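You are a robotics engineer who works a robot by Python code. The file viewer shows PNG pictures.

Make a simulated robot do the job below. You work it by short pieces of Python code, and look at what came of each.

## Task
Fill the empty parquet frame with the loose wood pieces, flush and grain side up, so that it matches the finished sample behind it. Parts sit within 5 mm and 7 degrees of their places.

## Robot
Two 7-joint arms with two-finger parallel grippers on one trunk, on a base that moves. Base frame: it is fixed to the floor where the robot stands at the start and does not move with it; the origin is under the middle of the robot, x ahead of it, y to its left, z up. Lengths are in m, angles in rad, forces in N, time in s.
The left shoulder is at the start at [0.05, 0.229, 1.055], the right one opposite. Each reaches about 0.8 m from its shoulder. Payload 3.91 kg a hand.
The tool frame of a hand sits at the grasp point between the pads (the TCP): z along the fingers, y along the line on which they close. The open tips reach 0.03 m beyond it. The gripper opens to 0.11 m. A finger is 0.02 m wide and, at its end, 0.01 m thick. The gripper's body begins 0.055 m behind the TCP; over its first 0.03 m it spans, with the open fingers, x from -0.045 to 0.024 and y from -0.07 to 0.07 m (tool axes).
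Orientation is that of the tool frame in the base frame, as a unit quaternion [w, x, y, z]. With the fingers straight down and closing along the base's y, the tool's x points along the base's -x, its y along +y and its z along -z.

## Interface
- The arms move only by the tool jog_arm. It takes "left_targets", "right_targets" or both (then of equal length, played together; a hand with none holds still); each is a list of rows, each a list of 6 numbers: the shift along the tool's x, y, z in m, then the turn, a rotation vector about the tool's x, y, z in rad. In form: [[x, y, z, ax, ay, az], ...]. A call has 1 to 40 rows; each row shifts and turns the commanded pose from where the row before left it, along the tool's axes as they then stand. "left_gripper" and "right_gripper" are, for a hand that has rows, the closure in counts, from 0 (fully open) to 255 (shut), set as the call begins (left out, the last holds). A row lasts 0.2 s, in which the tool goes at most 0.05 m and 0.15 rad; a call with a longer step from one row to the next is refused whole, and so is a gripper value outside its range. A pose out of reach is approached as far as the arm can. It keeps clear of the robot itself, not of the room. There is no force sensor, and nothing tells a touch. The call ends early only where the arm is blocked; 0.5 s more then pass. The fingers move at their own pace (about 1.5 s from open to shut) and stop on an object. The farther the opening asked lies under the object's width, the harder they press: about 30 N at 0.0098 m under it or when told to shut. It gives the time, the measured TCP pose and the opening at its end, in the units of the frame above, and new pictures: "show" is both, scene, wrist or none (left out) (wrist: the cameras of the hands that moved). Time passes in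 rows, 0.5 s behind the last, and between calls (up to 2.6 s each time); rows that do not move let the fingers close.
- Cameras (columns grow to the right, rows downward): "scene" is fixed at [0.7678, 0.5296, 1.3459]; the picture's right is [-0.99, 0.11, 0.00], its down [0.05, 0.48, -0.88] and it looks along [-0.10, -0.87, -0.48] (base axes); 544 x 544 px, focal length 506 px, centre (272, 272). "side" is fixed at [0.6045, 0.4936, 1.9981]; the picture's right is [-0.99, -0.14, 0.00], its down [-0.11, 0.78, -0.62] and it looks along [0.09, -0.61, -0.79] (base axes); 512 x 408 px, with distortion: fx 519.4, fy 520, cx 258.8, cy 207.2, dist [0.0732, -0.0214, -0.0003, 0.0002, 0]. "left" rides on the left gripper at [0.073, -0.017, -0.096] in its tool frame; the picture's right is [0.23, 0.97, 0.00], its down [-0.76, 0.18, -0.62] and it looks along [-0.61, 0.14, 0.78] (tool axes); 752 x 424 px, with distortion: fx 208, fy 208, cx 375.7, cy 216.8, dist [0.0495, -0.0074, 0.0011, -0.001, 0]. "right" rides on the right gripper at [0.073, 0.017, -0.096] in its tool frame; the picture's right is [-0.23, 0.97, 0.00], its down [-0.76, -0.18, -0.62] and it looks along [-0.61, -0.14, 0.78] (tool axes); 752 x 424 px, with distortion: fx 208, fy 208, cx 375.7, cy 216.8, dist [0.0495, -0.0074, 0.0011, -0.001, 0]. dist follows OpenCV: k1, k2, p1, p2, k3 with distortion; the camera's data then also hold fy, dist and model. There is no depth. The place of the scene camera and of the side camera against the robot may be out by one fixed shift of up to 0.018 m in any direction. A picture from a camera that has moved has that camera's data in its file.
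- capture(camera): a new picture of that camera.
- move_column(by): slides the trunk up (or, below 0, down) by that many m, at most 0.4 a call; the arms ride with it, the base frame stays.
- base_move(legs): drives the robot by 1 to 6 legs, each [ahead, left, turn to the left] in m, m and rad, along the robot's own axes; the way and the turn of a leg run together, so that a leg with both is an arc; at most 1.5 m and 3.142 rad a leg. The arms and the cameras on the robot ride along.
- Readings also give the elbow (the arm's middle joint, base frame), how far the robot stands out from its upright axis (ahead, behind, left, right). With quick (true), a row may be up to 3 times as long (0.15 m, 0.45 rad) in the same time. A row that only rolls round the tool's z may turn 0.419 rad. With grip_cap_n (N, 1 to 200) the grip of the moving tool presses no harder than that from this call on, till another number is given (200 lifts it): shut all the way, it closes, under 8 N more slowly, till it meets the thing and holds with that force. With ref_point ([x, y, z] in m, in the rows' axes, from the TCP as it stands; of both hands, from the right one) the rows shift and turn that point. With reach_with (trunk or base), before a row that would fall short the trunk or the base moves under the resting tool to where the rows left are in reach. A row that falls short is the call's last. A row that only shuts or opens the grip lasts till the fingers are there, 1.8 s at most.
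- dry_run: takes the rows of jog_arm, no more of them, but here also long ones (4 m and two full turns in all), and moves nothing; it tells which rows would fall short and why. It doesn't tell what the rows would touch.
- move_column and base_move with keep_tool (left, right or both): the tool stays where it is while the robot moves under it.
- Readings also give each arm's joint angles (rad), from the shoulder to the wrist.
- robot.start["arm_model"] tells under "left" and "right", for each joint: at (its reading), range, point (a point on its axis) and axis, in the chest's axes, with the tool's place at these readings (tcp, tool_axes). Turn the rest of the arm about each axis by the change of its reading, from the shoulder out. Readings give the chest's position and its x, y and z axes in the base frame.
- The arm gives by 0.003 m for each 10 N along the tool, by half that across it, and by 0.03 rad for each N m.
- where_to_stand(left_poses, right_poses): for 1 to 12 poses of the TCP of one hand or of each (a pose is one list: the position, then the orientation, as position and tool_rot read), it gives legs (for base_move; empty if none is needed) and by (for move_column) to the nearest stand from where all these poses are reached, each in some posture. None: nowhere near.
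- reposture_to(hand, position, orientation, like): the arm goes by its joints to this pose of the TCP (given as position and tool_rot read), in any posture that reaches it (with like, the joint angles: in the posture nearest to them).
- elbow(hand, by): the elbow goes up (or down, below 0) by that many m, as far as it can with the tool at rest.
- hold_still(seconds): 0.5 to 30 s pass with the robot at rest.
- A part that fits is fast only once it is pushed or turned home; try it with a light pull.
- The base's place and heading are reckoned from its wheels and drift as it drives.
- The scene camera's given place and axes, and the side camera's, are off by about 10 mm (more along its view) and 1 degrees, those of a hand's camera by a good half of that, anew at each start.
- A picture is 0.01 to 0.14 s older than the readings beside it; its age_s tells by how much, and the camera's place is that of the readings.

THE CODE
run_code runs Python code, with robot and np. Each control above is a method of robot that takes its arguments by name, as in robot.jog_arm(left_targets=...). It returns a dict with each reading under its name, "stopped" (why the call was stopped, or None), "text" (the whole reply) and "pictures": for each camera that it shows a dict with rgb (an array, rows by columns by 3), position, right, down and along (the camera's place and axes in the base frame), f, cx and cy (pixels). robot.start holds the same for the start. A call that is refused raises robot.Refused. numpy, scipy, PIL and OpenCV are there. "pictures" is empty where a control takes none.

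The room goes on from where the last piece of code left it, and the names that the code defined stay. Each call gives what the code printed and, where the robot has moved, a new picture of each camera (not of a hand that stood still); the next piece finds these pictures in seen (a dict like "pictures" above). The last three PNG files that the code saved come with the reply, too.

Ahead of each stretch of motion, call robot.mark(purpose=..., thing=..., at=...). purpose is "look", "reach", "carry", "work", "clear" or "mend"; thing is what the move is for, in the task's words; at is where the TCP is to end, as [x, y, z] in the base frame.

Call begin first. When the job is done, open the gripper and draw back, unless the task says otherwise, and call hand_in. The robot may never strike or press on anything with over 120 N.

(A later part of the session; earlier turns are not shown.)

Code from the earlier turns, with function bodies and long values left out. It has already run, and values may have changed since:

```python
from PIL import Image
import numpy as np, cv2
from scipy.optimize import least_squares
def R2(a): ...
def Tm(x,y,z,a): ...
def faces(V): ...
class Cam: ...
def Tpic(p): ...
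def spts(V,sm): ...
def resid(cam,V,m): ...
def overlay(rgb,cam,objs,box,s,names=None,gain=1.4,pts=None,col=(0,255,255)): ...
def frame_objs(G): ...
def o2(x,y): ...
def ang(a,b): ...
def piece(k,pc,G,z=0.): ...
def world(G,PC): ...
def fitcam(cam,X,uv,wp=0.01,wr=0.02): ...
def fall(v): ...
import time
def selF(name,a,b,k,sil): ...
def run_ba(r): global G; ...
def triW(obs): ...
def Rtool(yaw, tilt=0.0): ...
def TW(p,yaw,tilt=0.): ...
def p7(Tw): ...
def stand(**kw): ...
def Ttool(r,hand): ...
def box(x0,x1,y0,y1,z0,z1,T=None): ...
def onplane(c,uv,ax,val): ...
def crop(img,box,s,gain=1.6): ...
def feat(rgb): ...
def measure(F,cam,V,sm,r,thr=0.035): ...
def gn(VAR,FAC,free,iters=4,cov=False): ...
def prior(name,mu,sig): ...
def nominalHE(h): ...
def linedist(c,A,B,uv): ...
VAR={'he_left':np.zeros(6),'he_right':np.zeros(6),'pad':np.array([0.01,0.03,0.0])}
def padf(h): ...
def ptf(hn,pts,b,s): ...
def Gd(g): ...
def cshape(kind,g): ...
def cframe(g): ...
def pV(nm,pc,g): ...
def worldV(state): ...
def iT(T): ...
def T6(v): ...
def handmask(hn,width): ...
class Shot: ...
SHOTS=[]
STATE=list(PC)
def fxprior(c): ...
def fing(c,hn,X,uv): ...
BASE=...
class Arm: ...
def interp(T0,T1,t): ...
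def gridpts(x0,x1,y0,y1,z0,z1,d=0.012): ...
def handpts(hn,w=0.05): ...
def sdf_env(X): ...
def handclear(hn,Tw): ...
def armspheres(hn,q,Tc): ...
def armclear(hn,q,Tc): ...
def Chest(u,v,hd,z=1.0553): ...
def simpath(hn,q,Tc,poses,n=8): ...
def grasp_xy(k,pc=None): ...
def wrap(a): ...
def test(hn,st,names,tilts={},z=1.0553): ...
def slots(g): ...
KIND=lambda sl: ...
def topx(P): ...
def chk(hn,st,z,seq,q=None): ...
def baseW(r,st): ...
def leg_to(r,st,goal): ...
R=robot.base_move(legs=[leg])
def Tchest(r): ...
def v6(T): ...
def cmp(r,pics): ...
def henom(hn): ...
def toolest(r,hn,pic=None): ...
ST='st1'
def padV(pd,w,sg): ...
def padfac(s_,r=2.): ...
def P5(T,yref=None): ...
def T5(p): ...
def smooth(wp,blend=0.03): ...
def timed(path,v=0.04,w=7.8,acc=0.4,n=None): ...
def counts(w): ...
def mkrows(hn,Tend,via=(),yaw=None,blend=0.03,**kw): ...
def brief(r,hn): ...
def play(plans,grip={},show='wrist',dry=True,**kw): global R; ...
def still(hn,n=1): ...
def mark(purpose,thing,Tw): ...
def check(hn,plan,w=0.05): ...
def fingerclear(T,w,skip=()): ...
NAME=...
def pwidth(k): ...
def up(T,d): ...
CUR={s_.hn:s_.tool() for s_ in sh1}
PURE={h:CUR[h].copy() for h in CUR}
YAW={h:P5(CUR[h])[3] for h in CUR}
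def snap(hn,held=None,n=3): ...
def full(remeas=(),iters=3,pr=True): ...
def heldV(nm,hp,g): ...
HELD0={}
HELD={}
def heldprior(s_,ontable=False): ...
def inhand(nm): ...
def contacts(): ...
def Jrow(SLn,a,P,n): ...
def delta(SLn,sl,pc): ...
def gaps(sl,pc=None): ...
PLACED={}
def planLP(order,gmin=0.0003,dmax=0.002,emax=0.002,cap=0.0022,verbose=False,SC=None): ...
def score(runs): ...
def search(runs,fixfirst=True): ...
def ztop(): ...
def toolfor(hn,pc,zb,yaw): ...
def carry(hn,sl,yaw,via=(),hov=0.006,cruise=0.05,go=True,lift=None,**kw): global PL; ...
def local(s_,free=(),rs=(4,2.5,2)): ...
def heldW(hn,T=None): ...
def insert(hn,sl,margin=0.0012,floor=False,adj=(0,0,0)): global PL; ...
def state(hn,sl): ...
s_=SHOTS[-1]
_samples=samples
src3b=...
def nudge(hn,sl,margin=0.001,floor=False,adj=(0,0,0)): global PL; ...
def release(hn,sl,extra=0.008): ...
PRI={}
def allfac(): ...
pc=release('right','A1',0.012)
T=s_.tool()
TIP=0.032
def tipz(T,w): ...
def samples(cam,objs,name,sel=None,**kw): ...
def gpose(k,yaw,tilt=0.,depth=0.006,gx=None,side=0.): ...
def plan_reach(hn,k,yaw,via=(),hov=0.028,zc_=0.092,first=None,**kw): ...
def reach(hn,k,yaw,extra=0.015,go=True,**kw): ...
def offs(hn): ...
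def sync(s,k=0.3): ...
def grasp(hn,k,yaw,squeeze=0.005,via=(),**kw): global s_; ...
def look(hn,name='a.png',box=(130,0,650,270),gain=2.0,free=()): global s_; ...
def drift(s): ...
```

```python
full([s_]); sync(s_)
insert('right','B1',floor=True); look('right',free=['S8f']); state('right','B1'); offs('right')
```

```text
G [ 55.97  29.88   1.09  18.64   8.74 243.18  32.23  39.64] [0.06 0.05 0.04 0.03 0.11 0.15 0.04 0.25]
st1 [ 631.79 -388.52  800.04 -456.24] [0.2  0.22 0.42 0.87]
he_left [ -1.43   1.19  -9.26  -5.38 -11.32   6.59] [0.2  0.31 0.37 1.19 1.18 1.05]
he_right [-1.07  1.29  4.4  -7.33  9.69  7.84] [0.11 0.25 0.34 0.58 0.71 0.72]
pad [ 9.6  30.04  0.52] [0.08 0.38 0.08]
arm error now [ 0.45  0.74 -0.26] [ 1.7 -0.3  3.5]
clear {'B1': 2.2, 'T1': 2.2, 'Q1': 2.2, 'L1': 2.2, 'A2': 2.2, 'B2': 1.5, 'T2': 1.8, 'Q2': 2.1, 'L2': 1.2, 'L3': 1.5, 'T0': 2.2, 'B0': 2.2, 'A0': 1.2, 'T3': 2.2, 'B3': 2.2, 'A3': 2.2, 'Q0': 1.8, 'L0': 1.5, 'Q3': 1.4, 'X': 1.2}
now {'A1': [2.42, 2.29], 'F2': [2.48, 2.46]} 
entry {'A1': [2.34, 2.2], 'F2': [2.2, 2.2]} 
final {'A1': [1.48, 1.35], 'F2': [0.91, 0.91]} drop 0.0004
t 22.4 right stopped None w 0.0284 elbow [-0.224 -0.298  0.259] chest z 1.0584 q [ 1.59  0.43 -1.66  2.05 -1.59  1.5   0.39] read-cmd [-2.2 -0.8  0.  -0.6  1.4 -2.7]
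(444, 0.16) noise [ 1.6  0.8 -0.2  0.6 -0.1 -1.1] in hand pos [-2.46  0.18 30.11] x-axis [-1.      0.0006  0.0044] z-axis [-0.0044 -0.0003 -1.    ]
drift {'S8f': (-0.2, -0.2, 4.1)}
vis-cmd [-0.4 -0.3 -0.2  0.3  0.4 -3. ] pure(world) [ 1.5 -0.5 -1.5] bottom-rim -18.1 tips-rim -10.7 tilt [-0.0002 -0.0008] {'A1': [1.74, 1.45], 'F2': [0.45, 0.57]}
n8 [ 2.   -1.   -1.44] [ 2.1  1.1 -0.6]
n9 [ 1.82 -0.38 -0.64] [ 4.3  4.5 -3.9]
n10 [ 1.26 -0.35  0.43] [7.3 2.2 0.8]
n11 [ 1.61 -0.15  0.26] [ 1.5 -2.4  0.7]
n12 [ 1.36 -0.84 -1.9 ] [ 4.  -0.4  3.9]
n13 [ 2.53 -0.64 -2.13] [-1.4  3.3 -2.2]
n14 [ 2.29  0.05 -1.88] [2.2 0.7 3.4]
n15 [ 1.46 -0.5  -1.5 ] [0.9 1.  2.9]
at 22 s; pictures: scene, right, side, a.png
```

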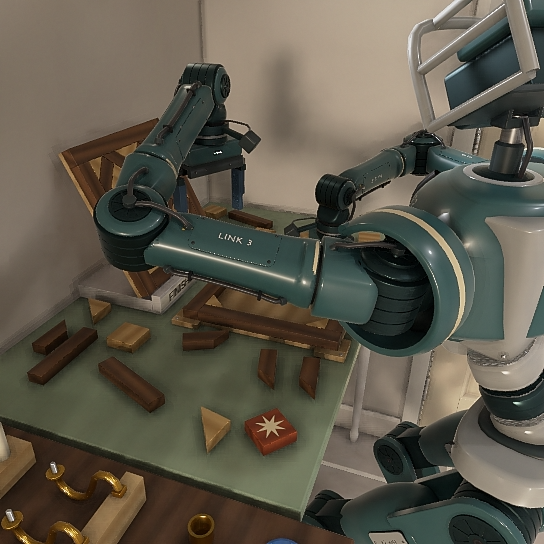

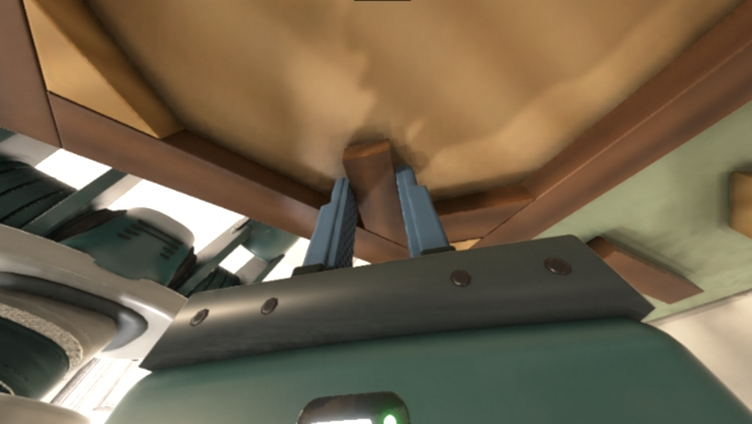

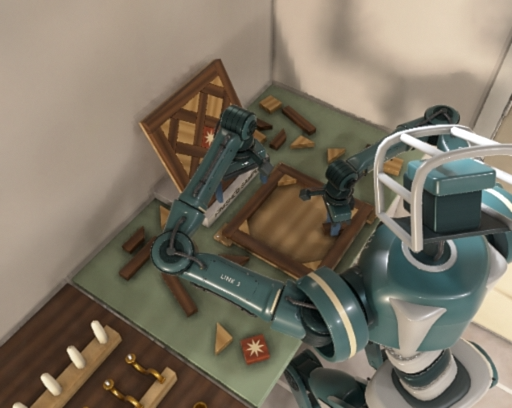

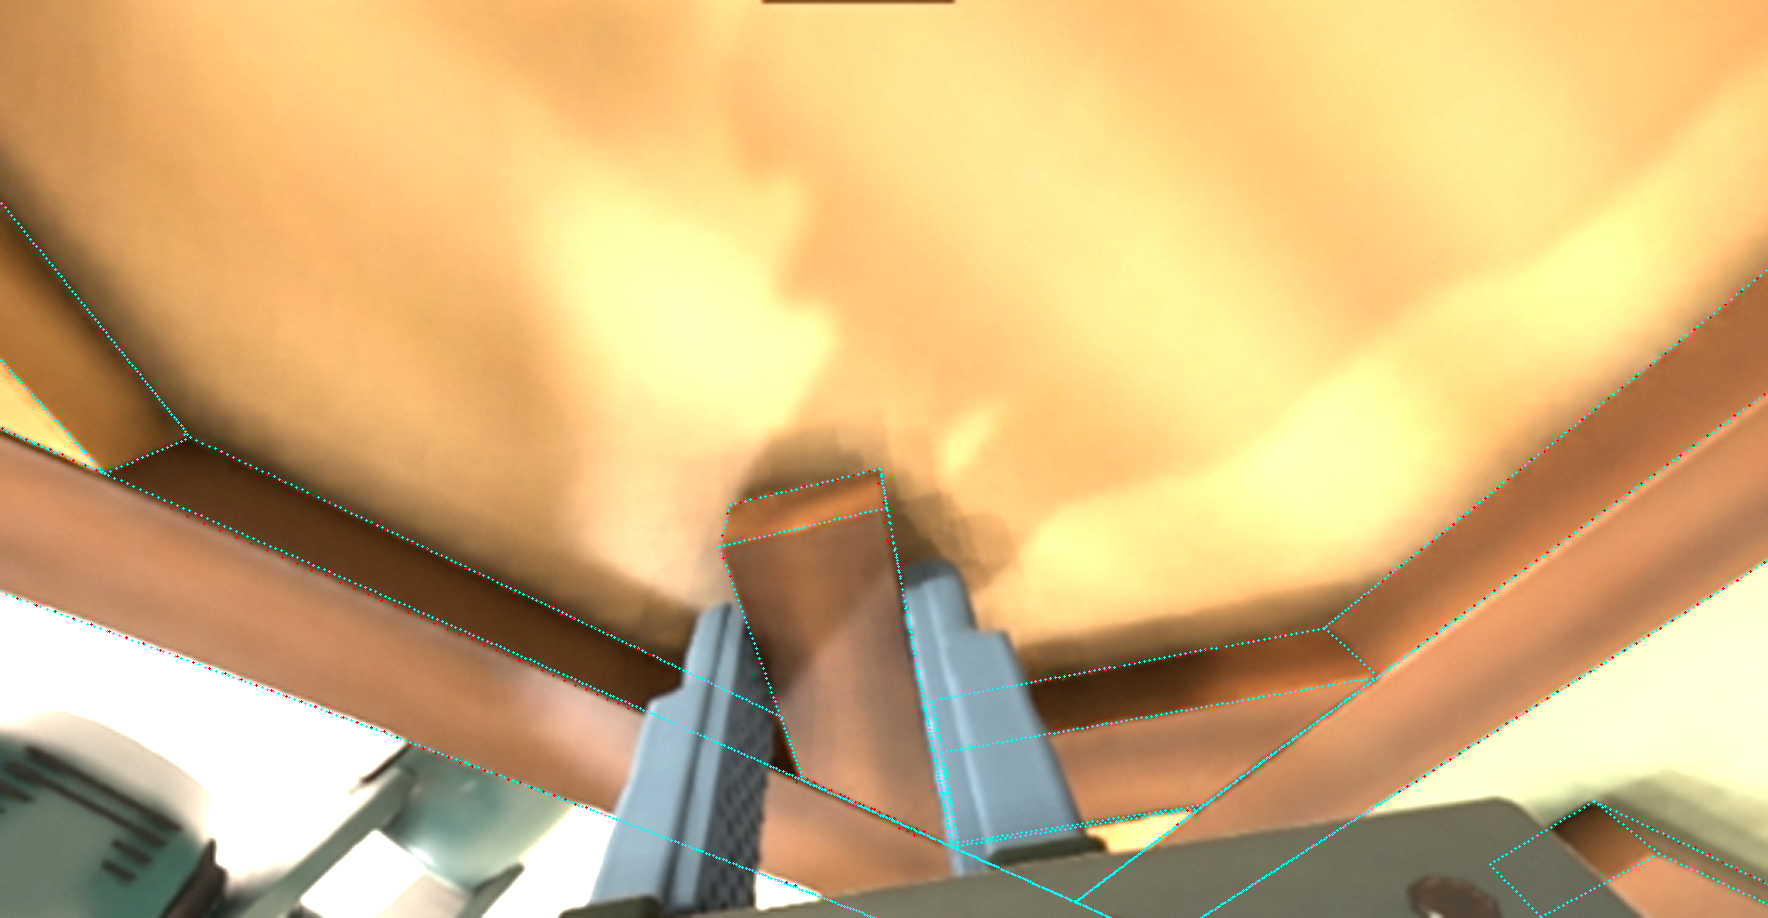

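```python
pc=release('right','B1',0.007); look('right',free=['S7f'],name='b.png',box=(220,60,560,270)); print((VAR['S7f']-pc)*1e3,gaps('B1')); sync(s_)
print(pwidth('T4'))
reach('right','T4',-102,extra=0.009)
look('right',free=['T4'])
```

```text
t 22.9 right stopped None w 0.0354 elbow [-0.224 -0.298  0.259] chest z 1.0584 q [ 1.59  0.43 -1.66  2.05 -1.59  1.5   0.39] read-cmd [-2.4 -0.5  0.1 -0.6  1.4 -2.7]
(427, 0.16) noise [ 1.6  0.7 -0.2  1.  -0.1 -1.5] 
drift {'S8f': (-0.2, -0.2, 4.4), 'S7f': (-0.0, 0.0, -0.4)}
[-0.78769139  0.15594672 -9.79561117] {'A1': [2.68, 2.69], 'F2': [-0.43, -0.72]}
arm error now [-0.21 -0.04  0.03] [0.7 0.2 2.7]
0.03826373021790724
check right 10 rows; err 0.000 q [ 1.59  0.52 -1.61  1.14 -1.54  1.56 -1.18] elbow [-0.247 -0.317  0.264] arm [0.298 0.095 0.229 0.239 0.171] hand [0.29  0.156 0.159 0.15 ]
fingers {'T4': 0.0032}
t 25.3 right stopped None w 0.0476 elbow [-0.248 -0.315  0.263] chest z 1.057 q [ 1.59  0.52 -1.6   1.13 -1.55  1.57 -1.18] read-cmd [ 0.5  1.2 -0.8  1.2 -1.5  2.4]
(346, 0.21) noise [-0.6  0.7  0.   1.7  0.9 -1. ]
at 25 s; pictures: scene, right, side, b.png, a.png
```

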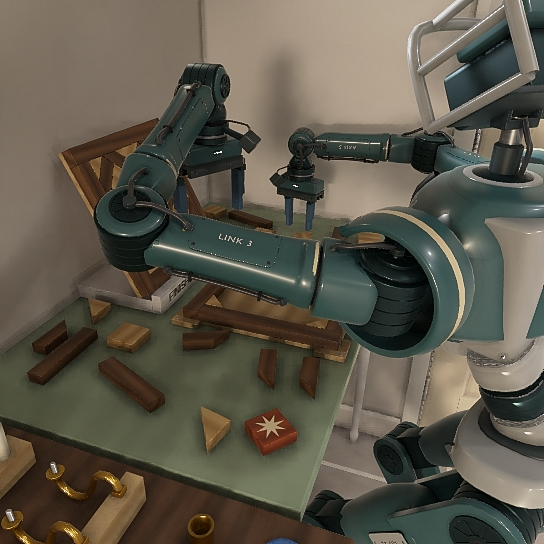

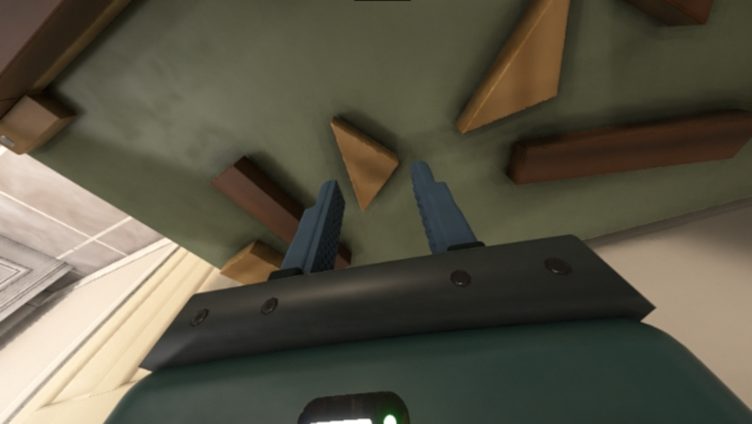

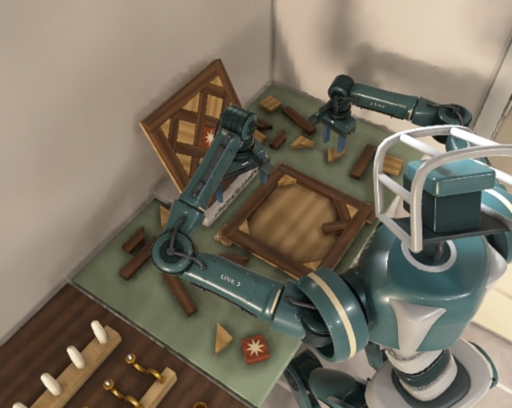

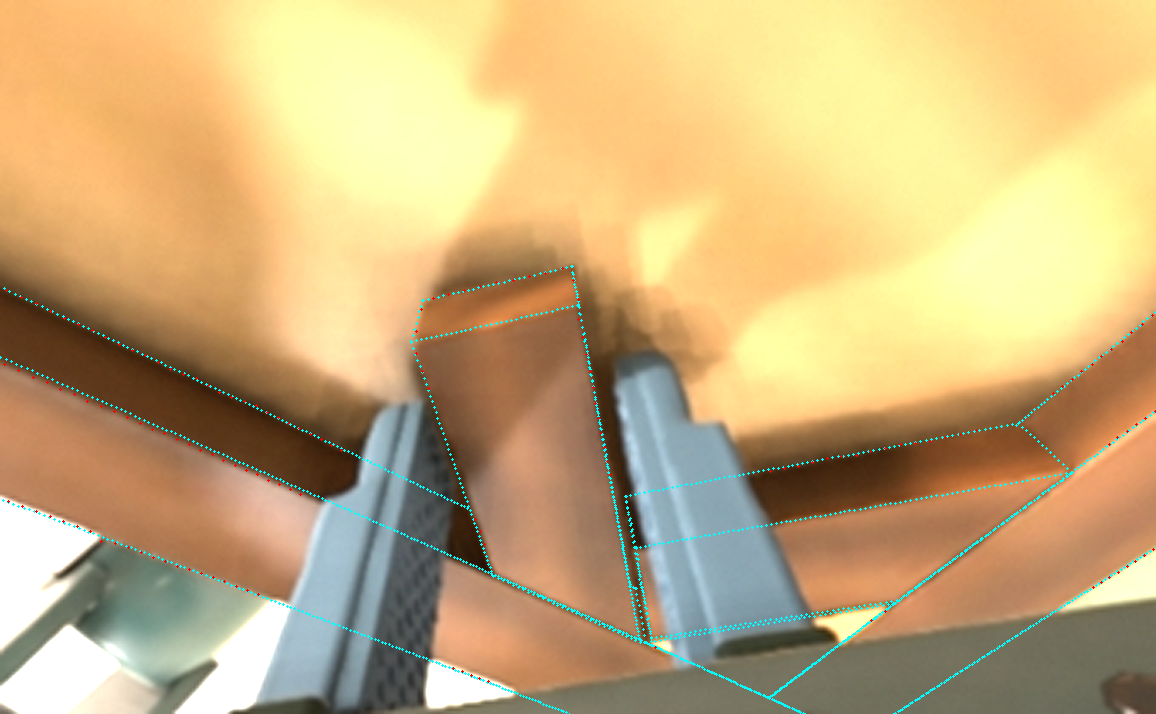

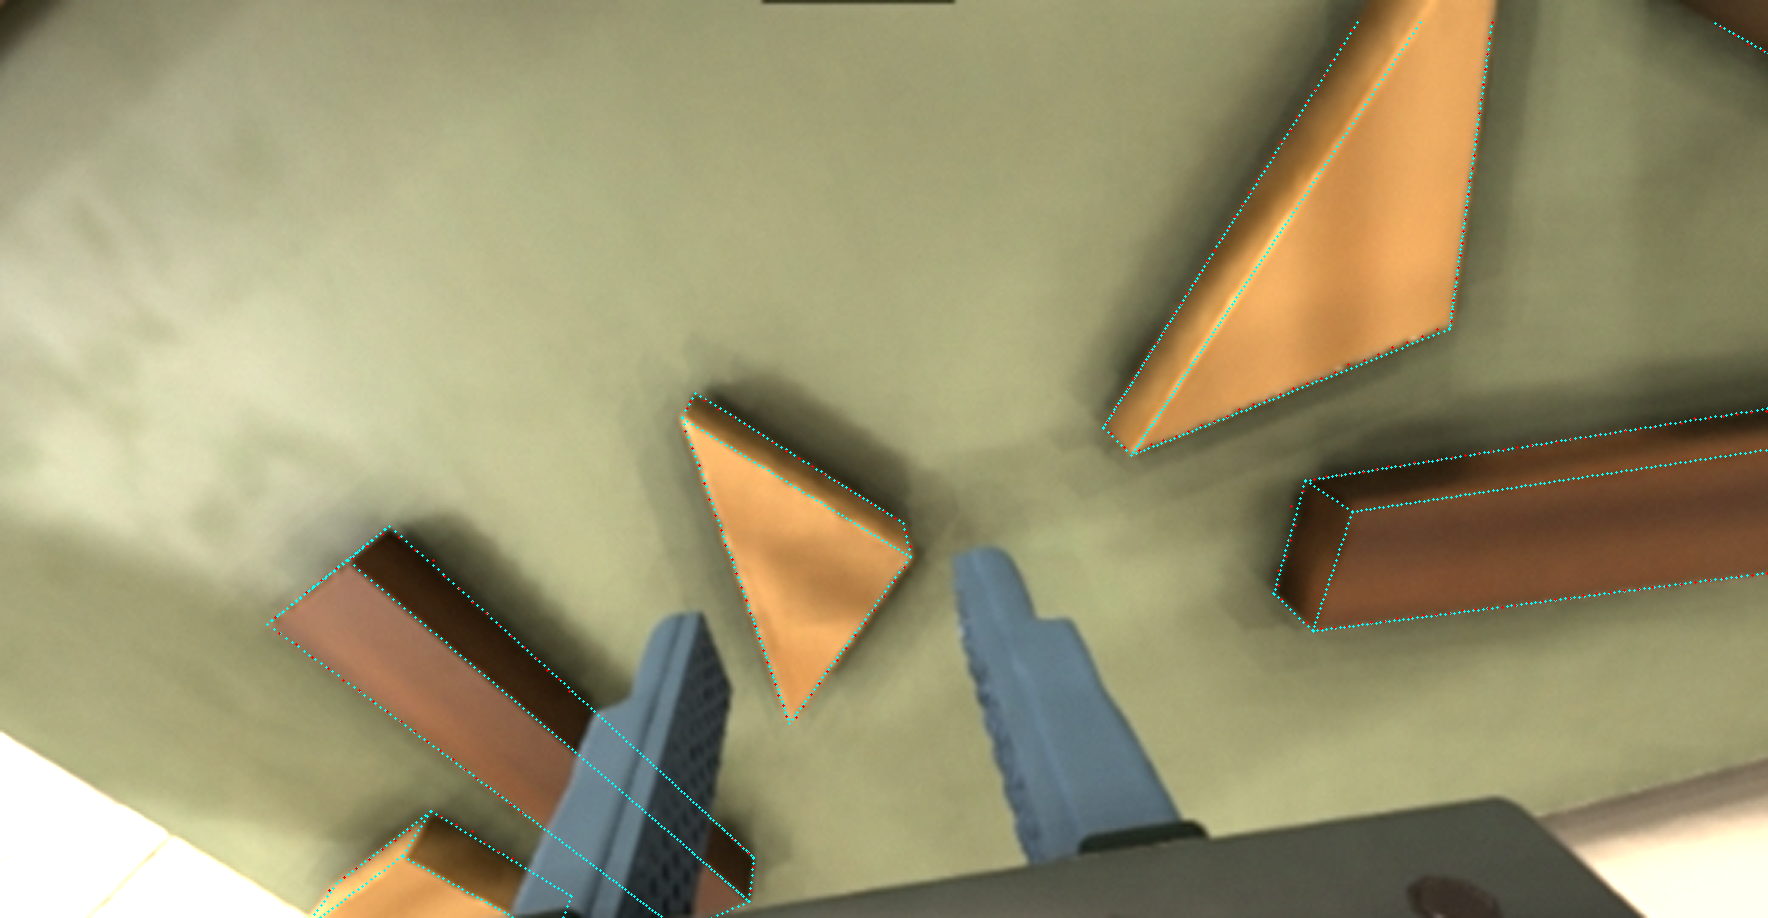

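```python
s=SHOTS[-2]; m=s.M['S7f']; print(np.c_[m[0],resid(s.cam(),pV('S7f',VAR['S7f'],VAR['G']),m),m[3]].round(2))
a=s.show(None,(325,120,445,260),7,2.2); b=crop(s.p['rgb'],(325,120,445,260),7,2.2); Image.fromarray(np.hstack([a,b])).save('a.png')
```

```text
[[ 0.    1.    0.04  0.3   0.09]
 [ 0.    1.    0.1   0.1   0.11]
 [ 0.    1.    0.16  0.2   0.12]
 [ 0.    1.    0.71  0.71  0.37]
 [ 0.    1.    0.78  0.84  0.43]
 [ 0.    1.    0.84  0.62  0.47]
 [ 0.    4.    0.24 -0.64  0.14]
 [ 0.    4.    0.76 -0.48  0.16]
 [ 6.    7.    0.43 -0.19  0.22]
 [ 6.    7.    0.48  0.03  0.25]
 [ 6.    7.    0.52  0.17  0.26]
 [ 6.    7.    0.57  0.43  0.26]
 [ 6.    7.    0.61  0.27  0.28]
 [ 6.    7.    0.66  0.26  0.26]
 [ 6.    7.    0.7   0.25  0.28]
 [ 6.    7.    0.75  0.24  0.28]
 [ 6.    7.    0.79  0.5   0.21]
 [ 6.    7.    0.83  0.59  0.14]
 [ 6.    7.    0.88  0.76  0.12]
 [ 6.    7.    0.92 -0.26  0.17]
 [ 6.    7.    0.97  0.21  0.11]
 [ 7.    4.    0.07 -0.21  0.13]
 [ 7.    4.    0.17  0.21  0.1 ]
 [ 7.    4.    0.28  0.14  0.08]
 [ 7.    4.    0.39  0.06  0.08]
 [ 7.    4.    0.5  -0.33  0.1 ]
 [ 7.    4.    0.61 -0.24  0.13]
 [ 7.    4.    0.72 -0.23  0.14]
 [ 7.    4.    0.83 -0.03  0.15]
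 [ 7.    4.    0.93  0.22  0.1 ]]
at 25 s; pictures: a.png
```

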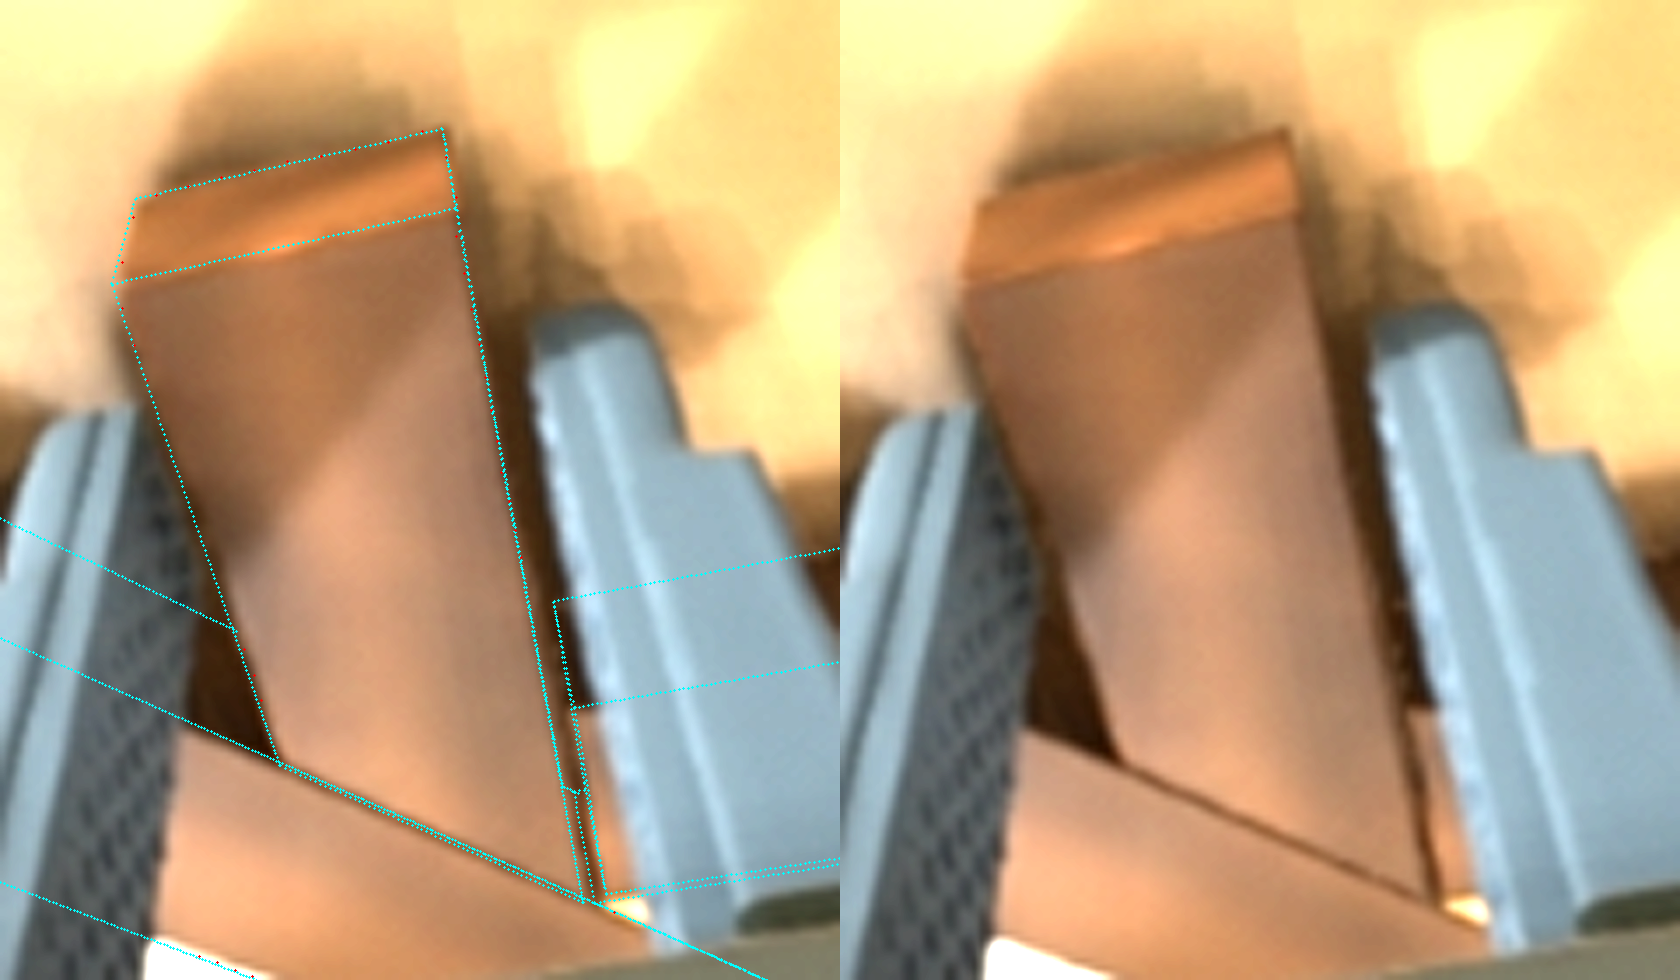

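```python
def bias():
    out={}
    for s in SHOTS[6:]:
        c=s.cam(); O=s.objs()
        for nm,m in s.M.items():
            V=O[nm]; n=len(V)//2; X,d=spts(V,m[0]); upv=V[0]-V[n]; upv/=np.linalg.norm(upv); r=resid(c,V,m)
            o=np.cross(d,upv); o/=np.linalg.norm(o,axis=1,keepdims=True)+1e-9
            sens=((c.proj(X+1e-3*o)-c.proj(X))*m[2]).sum(1)
            for i,(a,b,t) in enumerate(m[0]):
                if np.linalg.norm(X[i]-c.c)>0.22 or abs(sens[i])<0.6 or (a<n)!=(b<n): continue
                front=o[i]@(c.c-X[i])>0
                ty=({'F':'F','C':'C','S':'dark','L':'dark'}.get(nm[0],'light'),nm[-1] if nm[-1] in 'fh' else '-','top' if a<n else 'bot','front' if front else 'back')
                out.setdefault(ty,[]).append(-r[i]/sens[i])
    for k in sorted(out): print(k,len(out[k]),np.median(out[k]).round(2),np.std(out[k]).round(2))
_selF=selF
def selAll(name,a,b,k,sil):
    if name[0] in 'FC': return _selF(name,a,b,k,sil)
    return sil or k=='t'
keepM=[(s.M,s.fac) for s in SHOTS]
for s in SHOTS[6:]: s.meas(2,sel=selAll,maxd=0.42)
bias()
```

```text
('C', '-', 'top', 'back') 167 -0.03 0.22
('C', '-', 'top', 'front') 47 -0.15 0.12
('F', '-', 'bot', 'front') 235 -0.16 0.26
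('F', '-', 'top', 'back') 697 -0.04 0.37
('F', '-', 'top', 'front') 266 0.05 0.63
('dark', '-', 'bot', 'front') 228 -0.03 0.42
('dark', '-', 'top', 'back') 190 -0.03 0.24
('dark', '-', 'top', 'front') 263 0.14 0.51
('dark', 'f', 'bot', 'front') 76 -0.12 0.23
('dark', 'f', 'top', 'back') 28 0.07 0.42
('dark', 'f', 'top', 'front') 87 -0.02 0.48
('dark', 'h', 'bot', 'front') 110 0.04 0.28
('dark', 'h', 'top', 'back') 94 0.01 0.47
('dark', 'h', 'top', 'front') 107 -0.25 0.5
('light', '-', 'bot', 'front') 186 -0.01 0.25
('light', '-', 'top', 'back') 206 0.02 0.25
('light', '-', 'top', 'front') 228 0.25 0.53
at 25 s; pictures: none, as the robot has not moved
```

```python
src3c=src3b.replace("            s.M[nm]=m\n","""            s.M[nm]=m
            V=O[nm]; n_=len(V)//2; X,d=spts(V,m[0]); wt=np.where((m[0][:,0]<n_)&(m[0][:,1]<n_)&((np.cross(d,V[0]-V[n_])*(c.c-X)).sum(1)>0),0.5,1.)
            m=m+(wt,)
""")
exec(src3c)
def resid(cam,V,m):
    r=((cam.proj(spts(V,m[0])[0])-m[1])*m[2]).sum(1); return r*m[4] if len(m)>4 else r
for s in SHOTS: s.__class__=Shot
def selF(name,a,b,k,sil):
    if name[0] in 'FC': return _selF(name,a,b,k,sil)
    return sil or (k=='t' and name[-1] in 'fh')
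def dropprior(k,s,hnm,floor):
    sg=np.array([0.0002,0.0002,0.003] if floor else [0.0004,0.0004,0.007])
    def f(pc,hp,st,n):
        T=iT(Tm(*st))@s.Tt@T6(n)@HELD0[hnm]@T6(hp); d=pc-np.r_[T[:2,3],np.arctan2(T[1,0],T[0,0])]; d[2]=(d[2]+np.pi)%(2*np.pi)-np.pi; return d/sg
    return (f,[k,hnm,s.st,s.id],2.5)
PRI['S8f']=dropprior('S8f',SHOTS[10],'S8h',False); PRI['S7f']=dropprior('S7f',SHOTS[15],'S7h',True)
def release(hn,sl,extra=0.008,floor=False):
    nm=HELD[hn]; k=nm[:-1]; pc=heldW(hn,s_.tool())[0]
    mark('clear',NAME[k[0]],CUR[hn]); play({hn:still(hn)},{hn:pwidth(k)+extra},show=None,dry=False)
    HELD[hn]=None; VAR[k+'f']=pc.copy(); STATE.append(k+'f'); PLACED[sl]=k+'f'; PRI[k+'f']=dropprior(k+'f',s_,nm,floor)
    look(hn,free=[k+'f'],name='b.png',box=(220,60,560,270)); print('moved',((VAR[k+'f']-pc)*1e3).round(1),gaps(sl)); sync(s_)
t=time.time(); full(SHOTS[6:]); full(SHOTS[6:],pr=False); print(gaps('A1'),gaps('B1'),time.time()-t)
grasp('right','T4',-102,squeeze=0.004)
carry('right','T1',-90); look('right',free=list(PLACED.values())); sync(s_); state('right','T1')
```

```text
G [ 55.97  29.84   1.08  18.57   8.74 243.12  32.16  39.67] [0.06 0.05 0.04 0.03 0.1  0.14 0.04 0.25]
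st1 [ 631.37 -388.24  800.3  -455.43] [0.18 0.19 0.41 0.78]
he_left [ -1.51   1.16  -9.44  -5.27 -10.8    6.03] [0.2  0.31 0.37 1.19 1.17 1.04]
he_right [-1.22  1.28  4.13 -7.19 10.6   6.45] [0.1  0.25 0.33 0.52 0.63 0.66]
pad [ 9.59 30.11  0.61] [0.08 0.38 0.08]
{'B1': [2.31, 2.23], 'C2': [1.04, 0.93], 'F3': [0.16, 0.07]} {'A1': [2.31, 2.23], 'F2': [-0.32, -0.3]} 9.080851793289185
arm error now [ 1.36 -0.53  0.71] [-1.3  2.2 -3.5]
fingers {'T4': 0.0033}
t 26.3 right stopped None w 0.0476 elbow [-0.246 -0.317  0.248] chest z 1.057 q [ 1.55  0.52 -1.61  1.13 -1.57  1.52 -1.17] read-cmd [ 0.1 -0.4 -0.7  1.1 -4.6  5.3]
t 26.9 right stopped None w 0.038 elbow [-0.246 -0.317  0.248] chest z 1.057 q [ 1.55  0.52 -1.61  1.13 -1.57  1.52 -1.18] read-cmd [-0.2 -0.5 -0.6  2.  -4.9 -3.3]
(361, 0.17) in hand pos [  0.47 -19.66  33.96] x-axis [-1.     -0.0009  0.0025] z-axis [-0.0025  0.0002 -1.    ] width 0.0383
arm error now [ 0.36 -0.68  0.9 ] [-2.8  0.9  2.8]
clear {'T1': 1.7, 'Q1': 2.2, 'L1': 2.2, 'A2': 2.2, 'B2': 1.5, 'T2': 1.8, 'Q2': 2.1, 'L2': 1.2, 'L3': 1.5, 'T0': 2.2, 'B0': 2.2, 'A0': 1.2, 'T3': 2.2, 'B3': 2.2, 'A3': 2.2, 'Q0': 1.8, 'L0': 1.5, 'Q3': 1.5, 'X': 1.2}
check right 12 rows; err 0.000 q [ 1.62  0.35 -1.58  2.08 -1.53  1.55 -0.29] elbow [-0.206 -0.279  0.272] arm [0.298 0.096 0.224 0.23  0.163] hand [0.29  0.156 0.154 0.141]
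piece passes {}
t 29.8 right stopped None w 0.0378 elbow [-0.208 -0.28   0.278] chest z 1.0488 q [ 1.66  0.35 -1.59  2.08 -1.5   1.54 -0.29] read-cmd [-0.1 -0.5 -0.6 -1.9  2.9  3.9]
(261, 0.14) noise [ 0.3 -0.1  0.1 -2.1  1.   1.3] in hand pos [  0.54 -19.67  33.87] x-axis [-1.     -0.0023  0.0032] z-axis [-0.0032 -0.001  -1.    ]
arm error now [-0.24 -0.19  0.74] [ 2.6 -3.5 -6.1]
vis-cmd [-0.2 -0.3 -0.5 -3.5  2.6  6.1] pure(world) [ 1.4 -1.1 -0.9] bottom-rim 6.6 tips-rim 17.7 tilt [-0.005  -0.0037] {'B1': [1.94, 2.4], 'F2': [1.57, 0.98]}
at 30 s; pictures: scene, right, side, b.png, a.png
```

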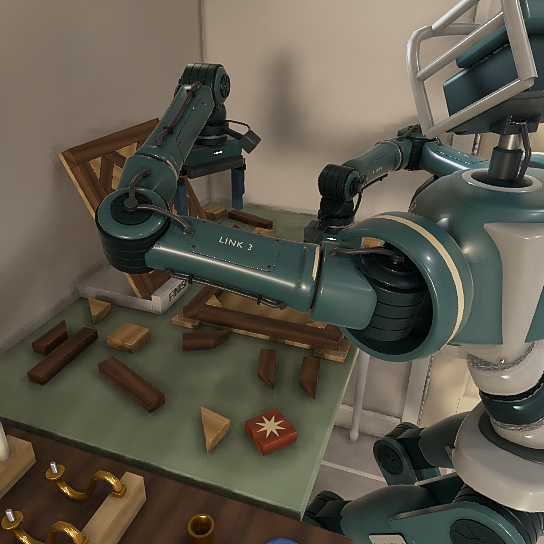

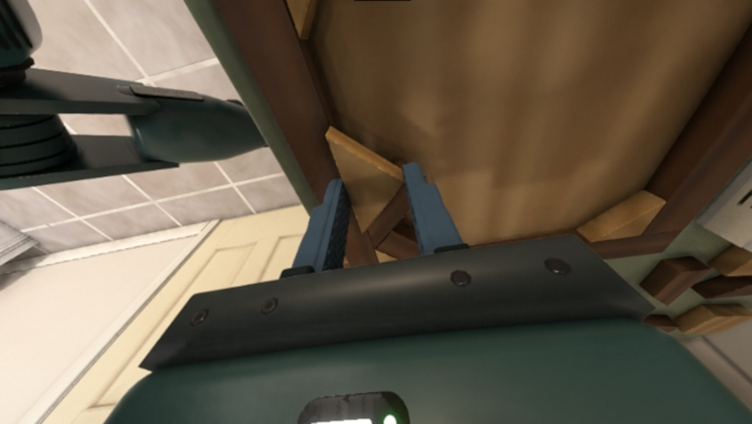

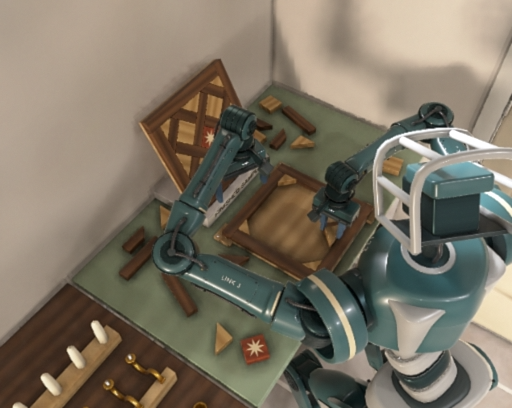

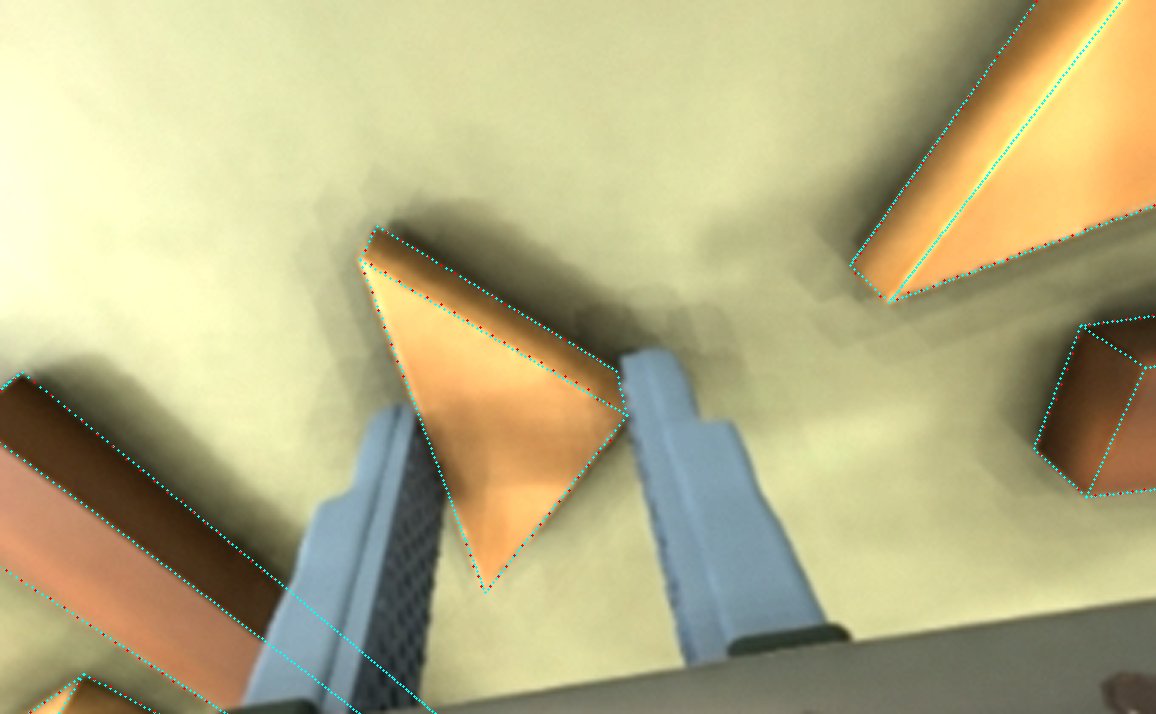

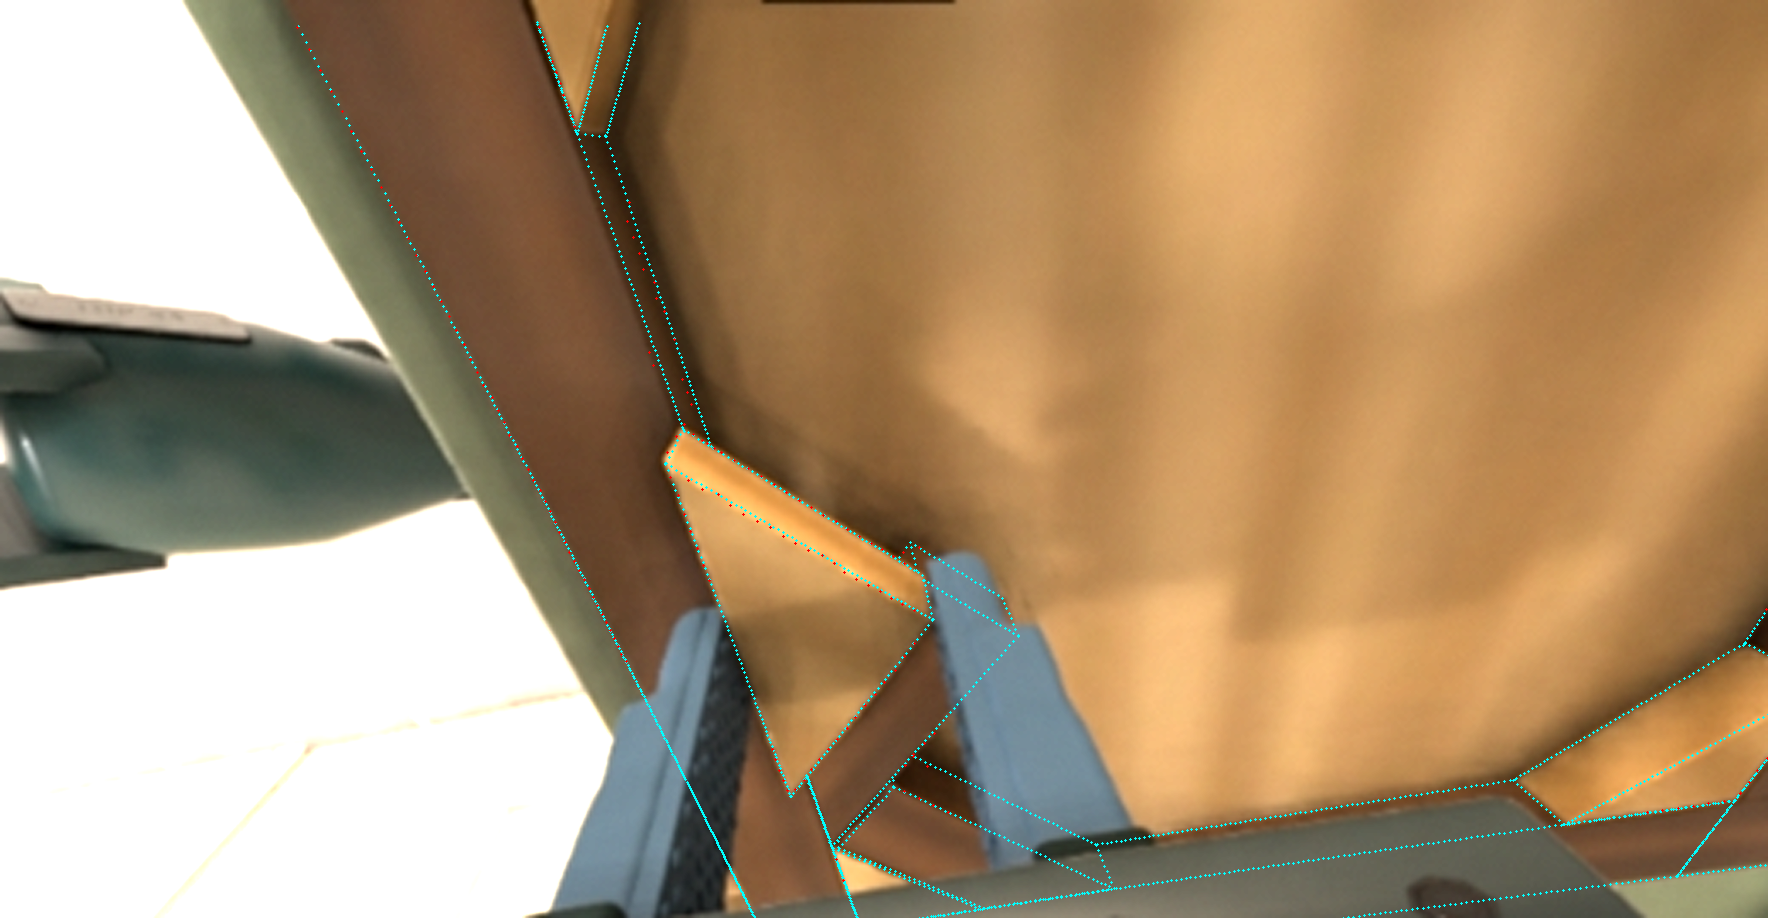

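```python
src3d=src3c.replace("            m=m+(wt,)\n","""            upv=(V[0]-V[n_])/np.linalg.norm(V[0]-V[n_]); o=np.cross(d,upv); o/=np.linalg.norm(o,axis=1,keepdims=True)+1e-9; v=c.c-X
            ov=(o*v).sum(1); ta=np.minimum(1,abs(ov)/abs(v@upv)); top=(m[0][:,0]<n_)&(m[0][:,1]<n_); bot=(m[0][:,0]>=n_)&(m[0][:,1]>=n_)
            se=lambda sh:((c.proj(X+1e-4*sh)-c.proj(X))*m[2]).sum(1)/1e-4
            so=se(-o); su=se(-upv[None])
            B=np.c_[so*ta*(top&(ov<=0)),so*(top&(ov<=0)),so*(top&(ov>0)),su*(top&(ov>0)),so*ta*bot]
            wt=np.where(top|bot,wt,0.4); m=m+(wt,B)
""").replace("heldV(nm,hp,g),m)","heldV(nm,hp,g),m,g)").replace("pV(nm,a[nv],a[nv+1]),m)","pV(nm,a[nv],a[nv+1]),m,a[nv+1])").replace("resid(c,Fo[nm],m)","resid(c,Fo[nm],m,a[nv])")
exec(src3d)
def resid(cam,V,m,g=None):
    r=((cam.proj(spts(V,m[0])[0])-m[1])*m[2]).sum(1)
    if len(m)>5: r=r+m[5]@(VAR['G'] if g is None else g)[8:13]
    return r*m[4] if len(m)>4 else r
for s in SHOTS: s.__class__=Shot
VAR['G']=np.r_[VAR['G'][:8],np.zeros(5)]
BASE=BASE[:-1]+[(lambda g:np.r_[(g[2]-0.001)/0.0005,(g[0]-0.056)/0.0005,(g[1]-0.03)/0.0005,(g[5]-0.24324)/0.001,(g[8:13]-[0.0003,0,0.00015,0.00015,0.0003])/0.0002],['G'],None)]
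def selF(name,a,b,k,sil):
    if name[0] in 'FC': return _selF(name,a,b,k,sil)
    return sil or k=='t'
for it in range(2): full(SHOTS,pr=it==1)
print([s.rms() for s in SHOTS]); print(gaps('A1'),gaps('B1')); bias()
for k in('S8h','S7h','T4h'): print(inhand(k))
```

```text
G [ 55.85  29.73   0.85  19.59   8.79 242.93  32.21  39.95   0.35   0.11  -0.19   0.21   0.92] [0.09 0.07 0.06 0.1  0.11 0.21 0.04 0.26 0.1  0.03 0.04 0.08 0.11]
st1 [ 631.32 -388.28  799.91 -455.08] [0.18 0.19 0.4  0.77]
he_left [ -1.5    1.25  -9.47  -4.9  -10.89   5.86] [0.2  0.31 0.36 1.2  1.18 1.04]
he_right [-1.3   1.33  4.06 -7.32 11.17  6.73] [0.1  0.24 0.31 0.51 0.6  0.64]
pad [ 9.59 30.04  0.61] [0.08 0.37 0.08]
[(1098, 0.13), (821, 0.19), (247, 0.09), (267, 0.13), (755, 0.13), (541, 0.22), (446, 0.19), (342, 0.17), (260, 0.09), (253, 0.13), (251, 0.11), (219, 0.13), (416, 0.14), (427, 0.14), (522, 0.1), (482, 0.12), (472, 0.14), (487, 0.17), (485, 0.17), (263, 0.15)]
{'B1': [2.14, 2.08], 'C2': [0.59, 0.52], 'F3': [-0.05, -0.11]} {'A1': [2.14, 2.08], 'F2': [-0.53, -0.49]}
('C', '-', 'top', 'back') 177 -0.41 0.15
('C', '-', 'top', 'front') 47 -0.18 0.15
('F', '-', 'bot', 'front') 227 -0.75 0.39
('F', '-', 'top', 'back') 731 -0.35 0.41
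('F', '-', 'top', 'front') 275 0.35 0.65
('dark', '-', 'bot', 'front') 287 -0.51 0.48
('dark', '-', 'top', 'back') 241 -0.33 0.24
('dark', '-', 'top', 'front') 331 0.19 0.48
('dark', 'f', 'bot', 'front') 79 -0.46 0.48
('dark', 'f', 'top', 'back') 30 -0.02 0.42
('dark', 'f', 'top', 'front') 91 0.08 0.44
('dark', 'h', 'bot', 'front') 110 -0.06 0.29
('dark', 'h', 'top', 'back') 93 -0.17 0.54
('dark', 'h', 'top', 'front') 107 -0.1 0.46
('light', '-', 'bot', 'front') 216 -0.46 0.29
('light', '-', 'top', 'back') 264 -0.34 0.18
('light', '-', 'top', 'front') 275 0.32 0.52
('light', 'h', 'bot', 'front') 36 -0.19 0.12
('light', 'h', 'top', 'back') 52 -0.09 0.16
('light', 'h', 'top', 'front') 39 0.16 0.47
in hand pos [ 7.4   0.05 31.38] x-axis [-1.     -0.0013 -0.001 ] z-axis [ 0.001   0.0002 -1.    ]
in hand pos [-2.47 -0.07 30.08] x-axis [-1.      0.0002  0.0048] z-axis [-0.0048 -0.0006 -1.    ]
in hand pos [  0.5  -19.64  33.92] x-axis [-1.     -0.0023  0.0037] z-axis [-0.0037 -0.0017 -1.    ]
at 30 s; pictures: none, as the robot has not moved
```

```python
def bias2(first=6):
    out={}
    for s in SHOTS[first:]:
        c=s.cam(); O=s.objs()
        for nm,m in s.M.items():
            V=O[nm]; n=len(V)//2; X,d=spts(V,m[0]); upv=V[0]-V[n]; upv/=np.linalg.norm(upv); r=resid(c,V,m)/m[4]
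            o=np.cross(d,upv); o/=np.linalg.norm(o,axis=1,keepdims=True)+1e-9
            sens=((c.proj(X+1e-3*o)-c.proj(X))*m[2]).sum(1)
            for i,(a,b,t) in enumerate(m[0]):
                if np.linalg.norm(X[i]-c.c)>0.25 or abs(sens[i])<0.5 or (a<n)!=(b<n): continue
                front=o[i]@(c.c-X[i])>0
                out.setdefault((nm,int(a)%n),{}).setdefault(('t' if a<n else 'b')+('f' if front else 'b'),[]).append(-r[i]/sens[i])
    for k in sorted(out): print(k,{t:(len(v),float(np.median(v).round(2))) for t,v in out[k].items()})
bias2()
a=SHOTS[15].show(None,(325,120,445,260),7,2.2); b=SHOTS[13].show(None,(325,120,445,260),7,3.0); Image.fromarray(np.hstack([a,b])).save('a.png')
```

```text
Traceback (most recent call last):
  File "code43", line 15, in <module>
    bias2()
    ~~~~~^^
  File "code43", line 7, in bias2
    V=O[nm]; n=len(V)//2; X,d=spts(V,m[0]); upv=V[0]-V[n]; upv/=np.linalg.norm(upv); r=resid(c,V,m)/m[4]
                                                                                                    ~^^^
IndexError: tuple index out of range
at 30 s; pictures: none, as the robot has not moved
```

```python
def bias2(first=6):
    out={}
    for s in SHOTS[first:]:
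        c=s.cam(); O=s.objs()
        for nm,m in s.M.items():
            V=O[nm]; n=len(V)//2; X,d=spts(V,m[0]); upv=V[0]-V[n]; upv/=np.linalg.norm(upv); r=resid(c,V,m)
            o=np.cross(d,upv); o/=np.linalg.norm(o,axis=1,keepdims=True)+1e-9
            sens=((c.proj(X+1e-3*o)-c.proj(X))*m[2]).sum(1)
            for i,(a,b,t) in enumerate(m[0]):
                if np.linalg.norm(X[i]-c.c)>0.25 or abs(sens[i])<0.5 or (a<n)!=(b<n): continue
                front=o[i]@(c.c-X[i])>0
                out.setdefault((nm,int(a)%n),{}).setdefault(('t' if a<n else 'b')+('f' if front else 'b'),[]).append(-r[i]/sens[i])
    for k in sorted(out): print(k,{t:(len(v),float(np.median(v).round(2))) for t,v in out[k].items()})
bias2()
a=SHOTS[15].show(None,(325,120,445,260),7,2.2); b=SHOTS[13].show(None,(325,120,445,260),7,3.0); Image.fromarray(np.hstack([a,b])).save('a.png')
```

```text
('C1', 0) {'tb': (61, -0.44)}
('C1', 1) {'tb': (91, -0.38)}
('C2', 0) {'tf': (47, -0.18), 'tb': (2, -0.11)}
('C2', 1) {'tb': (23, -0.4)}
('F1', 1) {'tb': (1, -0.34)}
('F2', 1) {'tb': (452, -0.27)}
('F2', 3) {'tb': (90, -0.21), 'tf': (128, -0.81), 'bf': (97, -0.46)}
('F3', 1) {'tb': (240, -0.45)}
('F3', 3) {'bf': (146, -0.83), 'tf': (147, 0.4)}
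('L3', 0) {'tb': (73, -0.45)}
('L3', 2) {'tf': (53, -0.08), 'bf': (68, -0.51)}
('L3', 3) {'tf': (17, 0.63), 'bf': (18, -0.41)}
('L4', 0) {'tf': (48, 0.54), 'bf': (41, -0.75), 'tb': (135, -0.43)}
('L4', 2) {'tb': (58, -0.22), 'tf': (139, -0.06), 'bf': (125, -0.71)}
('L4', 3) {'tf': (38, 0.74), 'bf': (34, -0.49), 'tb': (13, -0.45)}
('Q3', 1) {'bf': (17, -0.74), 'tf': (16, 0.14)}
('Q3', 2) {'tf': (7, -0.89), 'bf': (10, -0.84), 'tb': (1, -0.09)}
('Q3', 3) {'tb': (2, 0.82)}
('S6', 1) {'tf': (7, 0.39), 'bf': (14, -0.37)}
('S6', 2) {'tb': (6, -0.46)}
('S7', 0) {'tb': (15, -0.17)}
('S7', 1) {'tb': (9, -0.58)}
('S7', 2) {'tf': (22, 0.23), 'bf': (21, 0.25)}
('S7', 3) {'tf': (5, 0.97), 'bf': (8, -0.29)}
('S7f', 0) {'tb': (3, -0.65), 'bf': (1, -0.33)}
('S7f', 2) {'tf': (14, 0.01), 'bf': (13, -0.18), 'tb': (4, 0.18)}
('S7f', 3) {'tf': (11, -0.27), 'bf': (10, -0.18)}
('S7h', 0) {'tb': (11, -0.36)}
('S7h', 1) {'tb': (24, -0.69)}
('S7h', 2) {'tf': (6, 0.31), 'bf': (12, 0.27)}
('S7h', 3) {'tf': (33, -0.1), 'bf': (27, -0.19)}
('S8', 0) {'tb': (16, -0.12)}
('S8', 1) {'tb': (9, -0.33)}
('S8', 2) {'tf': (23, 0.21), 'bf': (22, 0.11)}
('S8', 3) {'tf': (9, 0.02), 'bf': (8, -0.13)}
('S8f', 2) {'tb': (23, -0.02), 'tf': (57, 0.19), 'bf': (47, -0.74)}
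('S8f', 3) {'tf': (9, 0.38), 'bf': (8, -0.31)}
('S8h', 0) {'tb': (24, -0.07)}
('S8h', 1) {'tb': (34, -0.32)}
('S8h', 2) {'tf': (24, 0.23), 'bf': (32, 0.21)}
('S8h', 3) {'tf': (44, -0.44), 'bf': (39, -0.15)}
('T3', 0) {'tf': (88, 0.85), 'bf': (78, -0.56)}
('T3', 1) {'tb': (52, -0.33)}
('T3', 2) {'tb': (51, -0.39)}
('T4', 0) {'tf': (64, 0.85), 'bf': (57, -0.91), 'tb': (118, -0.34)}
('T4', 1) {'tb': (71, -0.36), 'tf': (48, -0.1), 'bf': (43, -0.28)}
('T4', 2) {'tb': (17, -0.26), 'tf': (83, 0.23), 'bf': (69, -0.13)}
('T4h', 0) {'tb': (24, -0.09)}
('T4h', 1) {'tb': (28, -0.1)}
('T4h', 2) {'tf': (39, 0.16), 'bf': (36, -0.19)}
at 30 s; pictures: a.png
```

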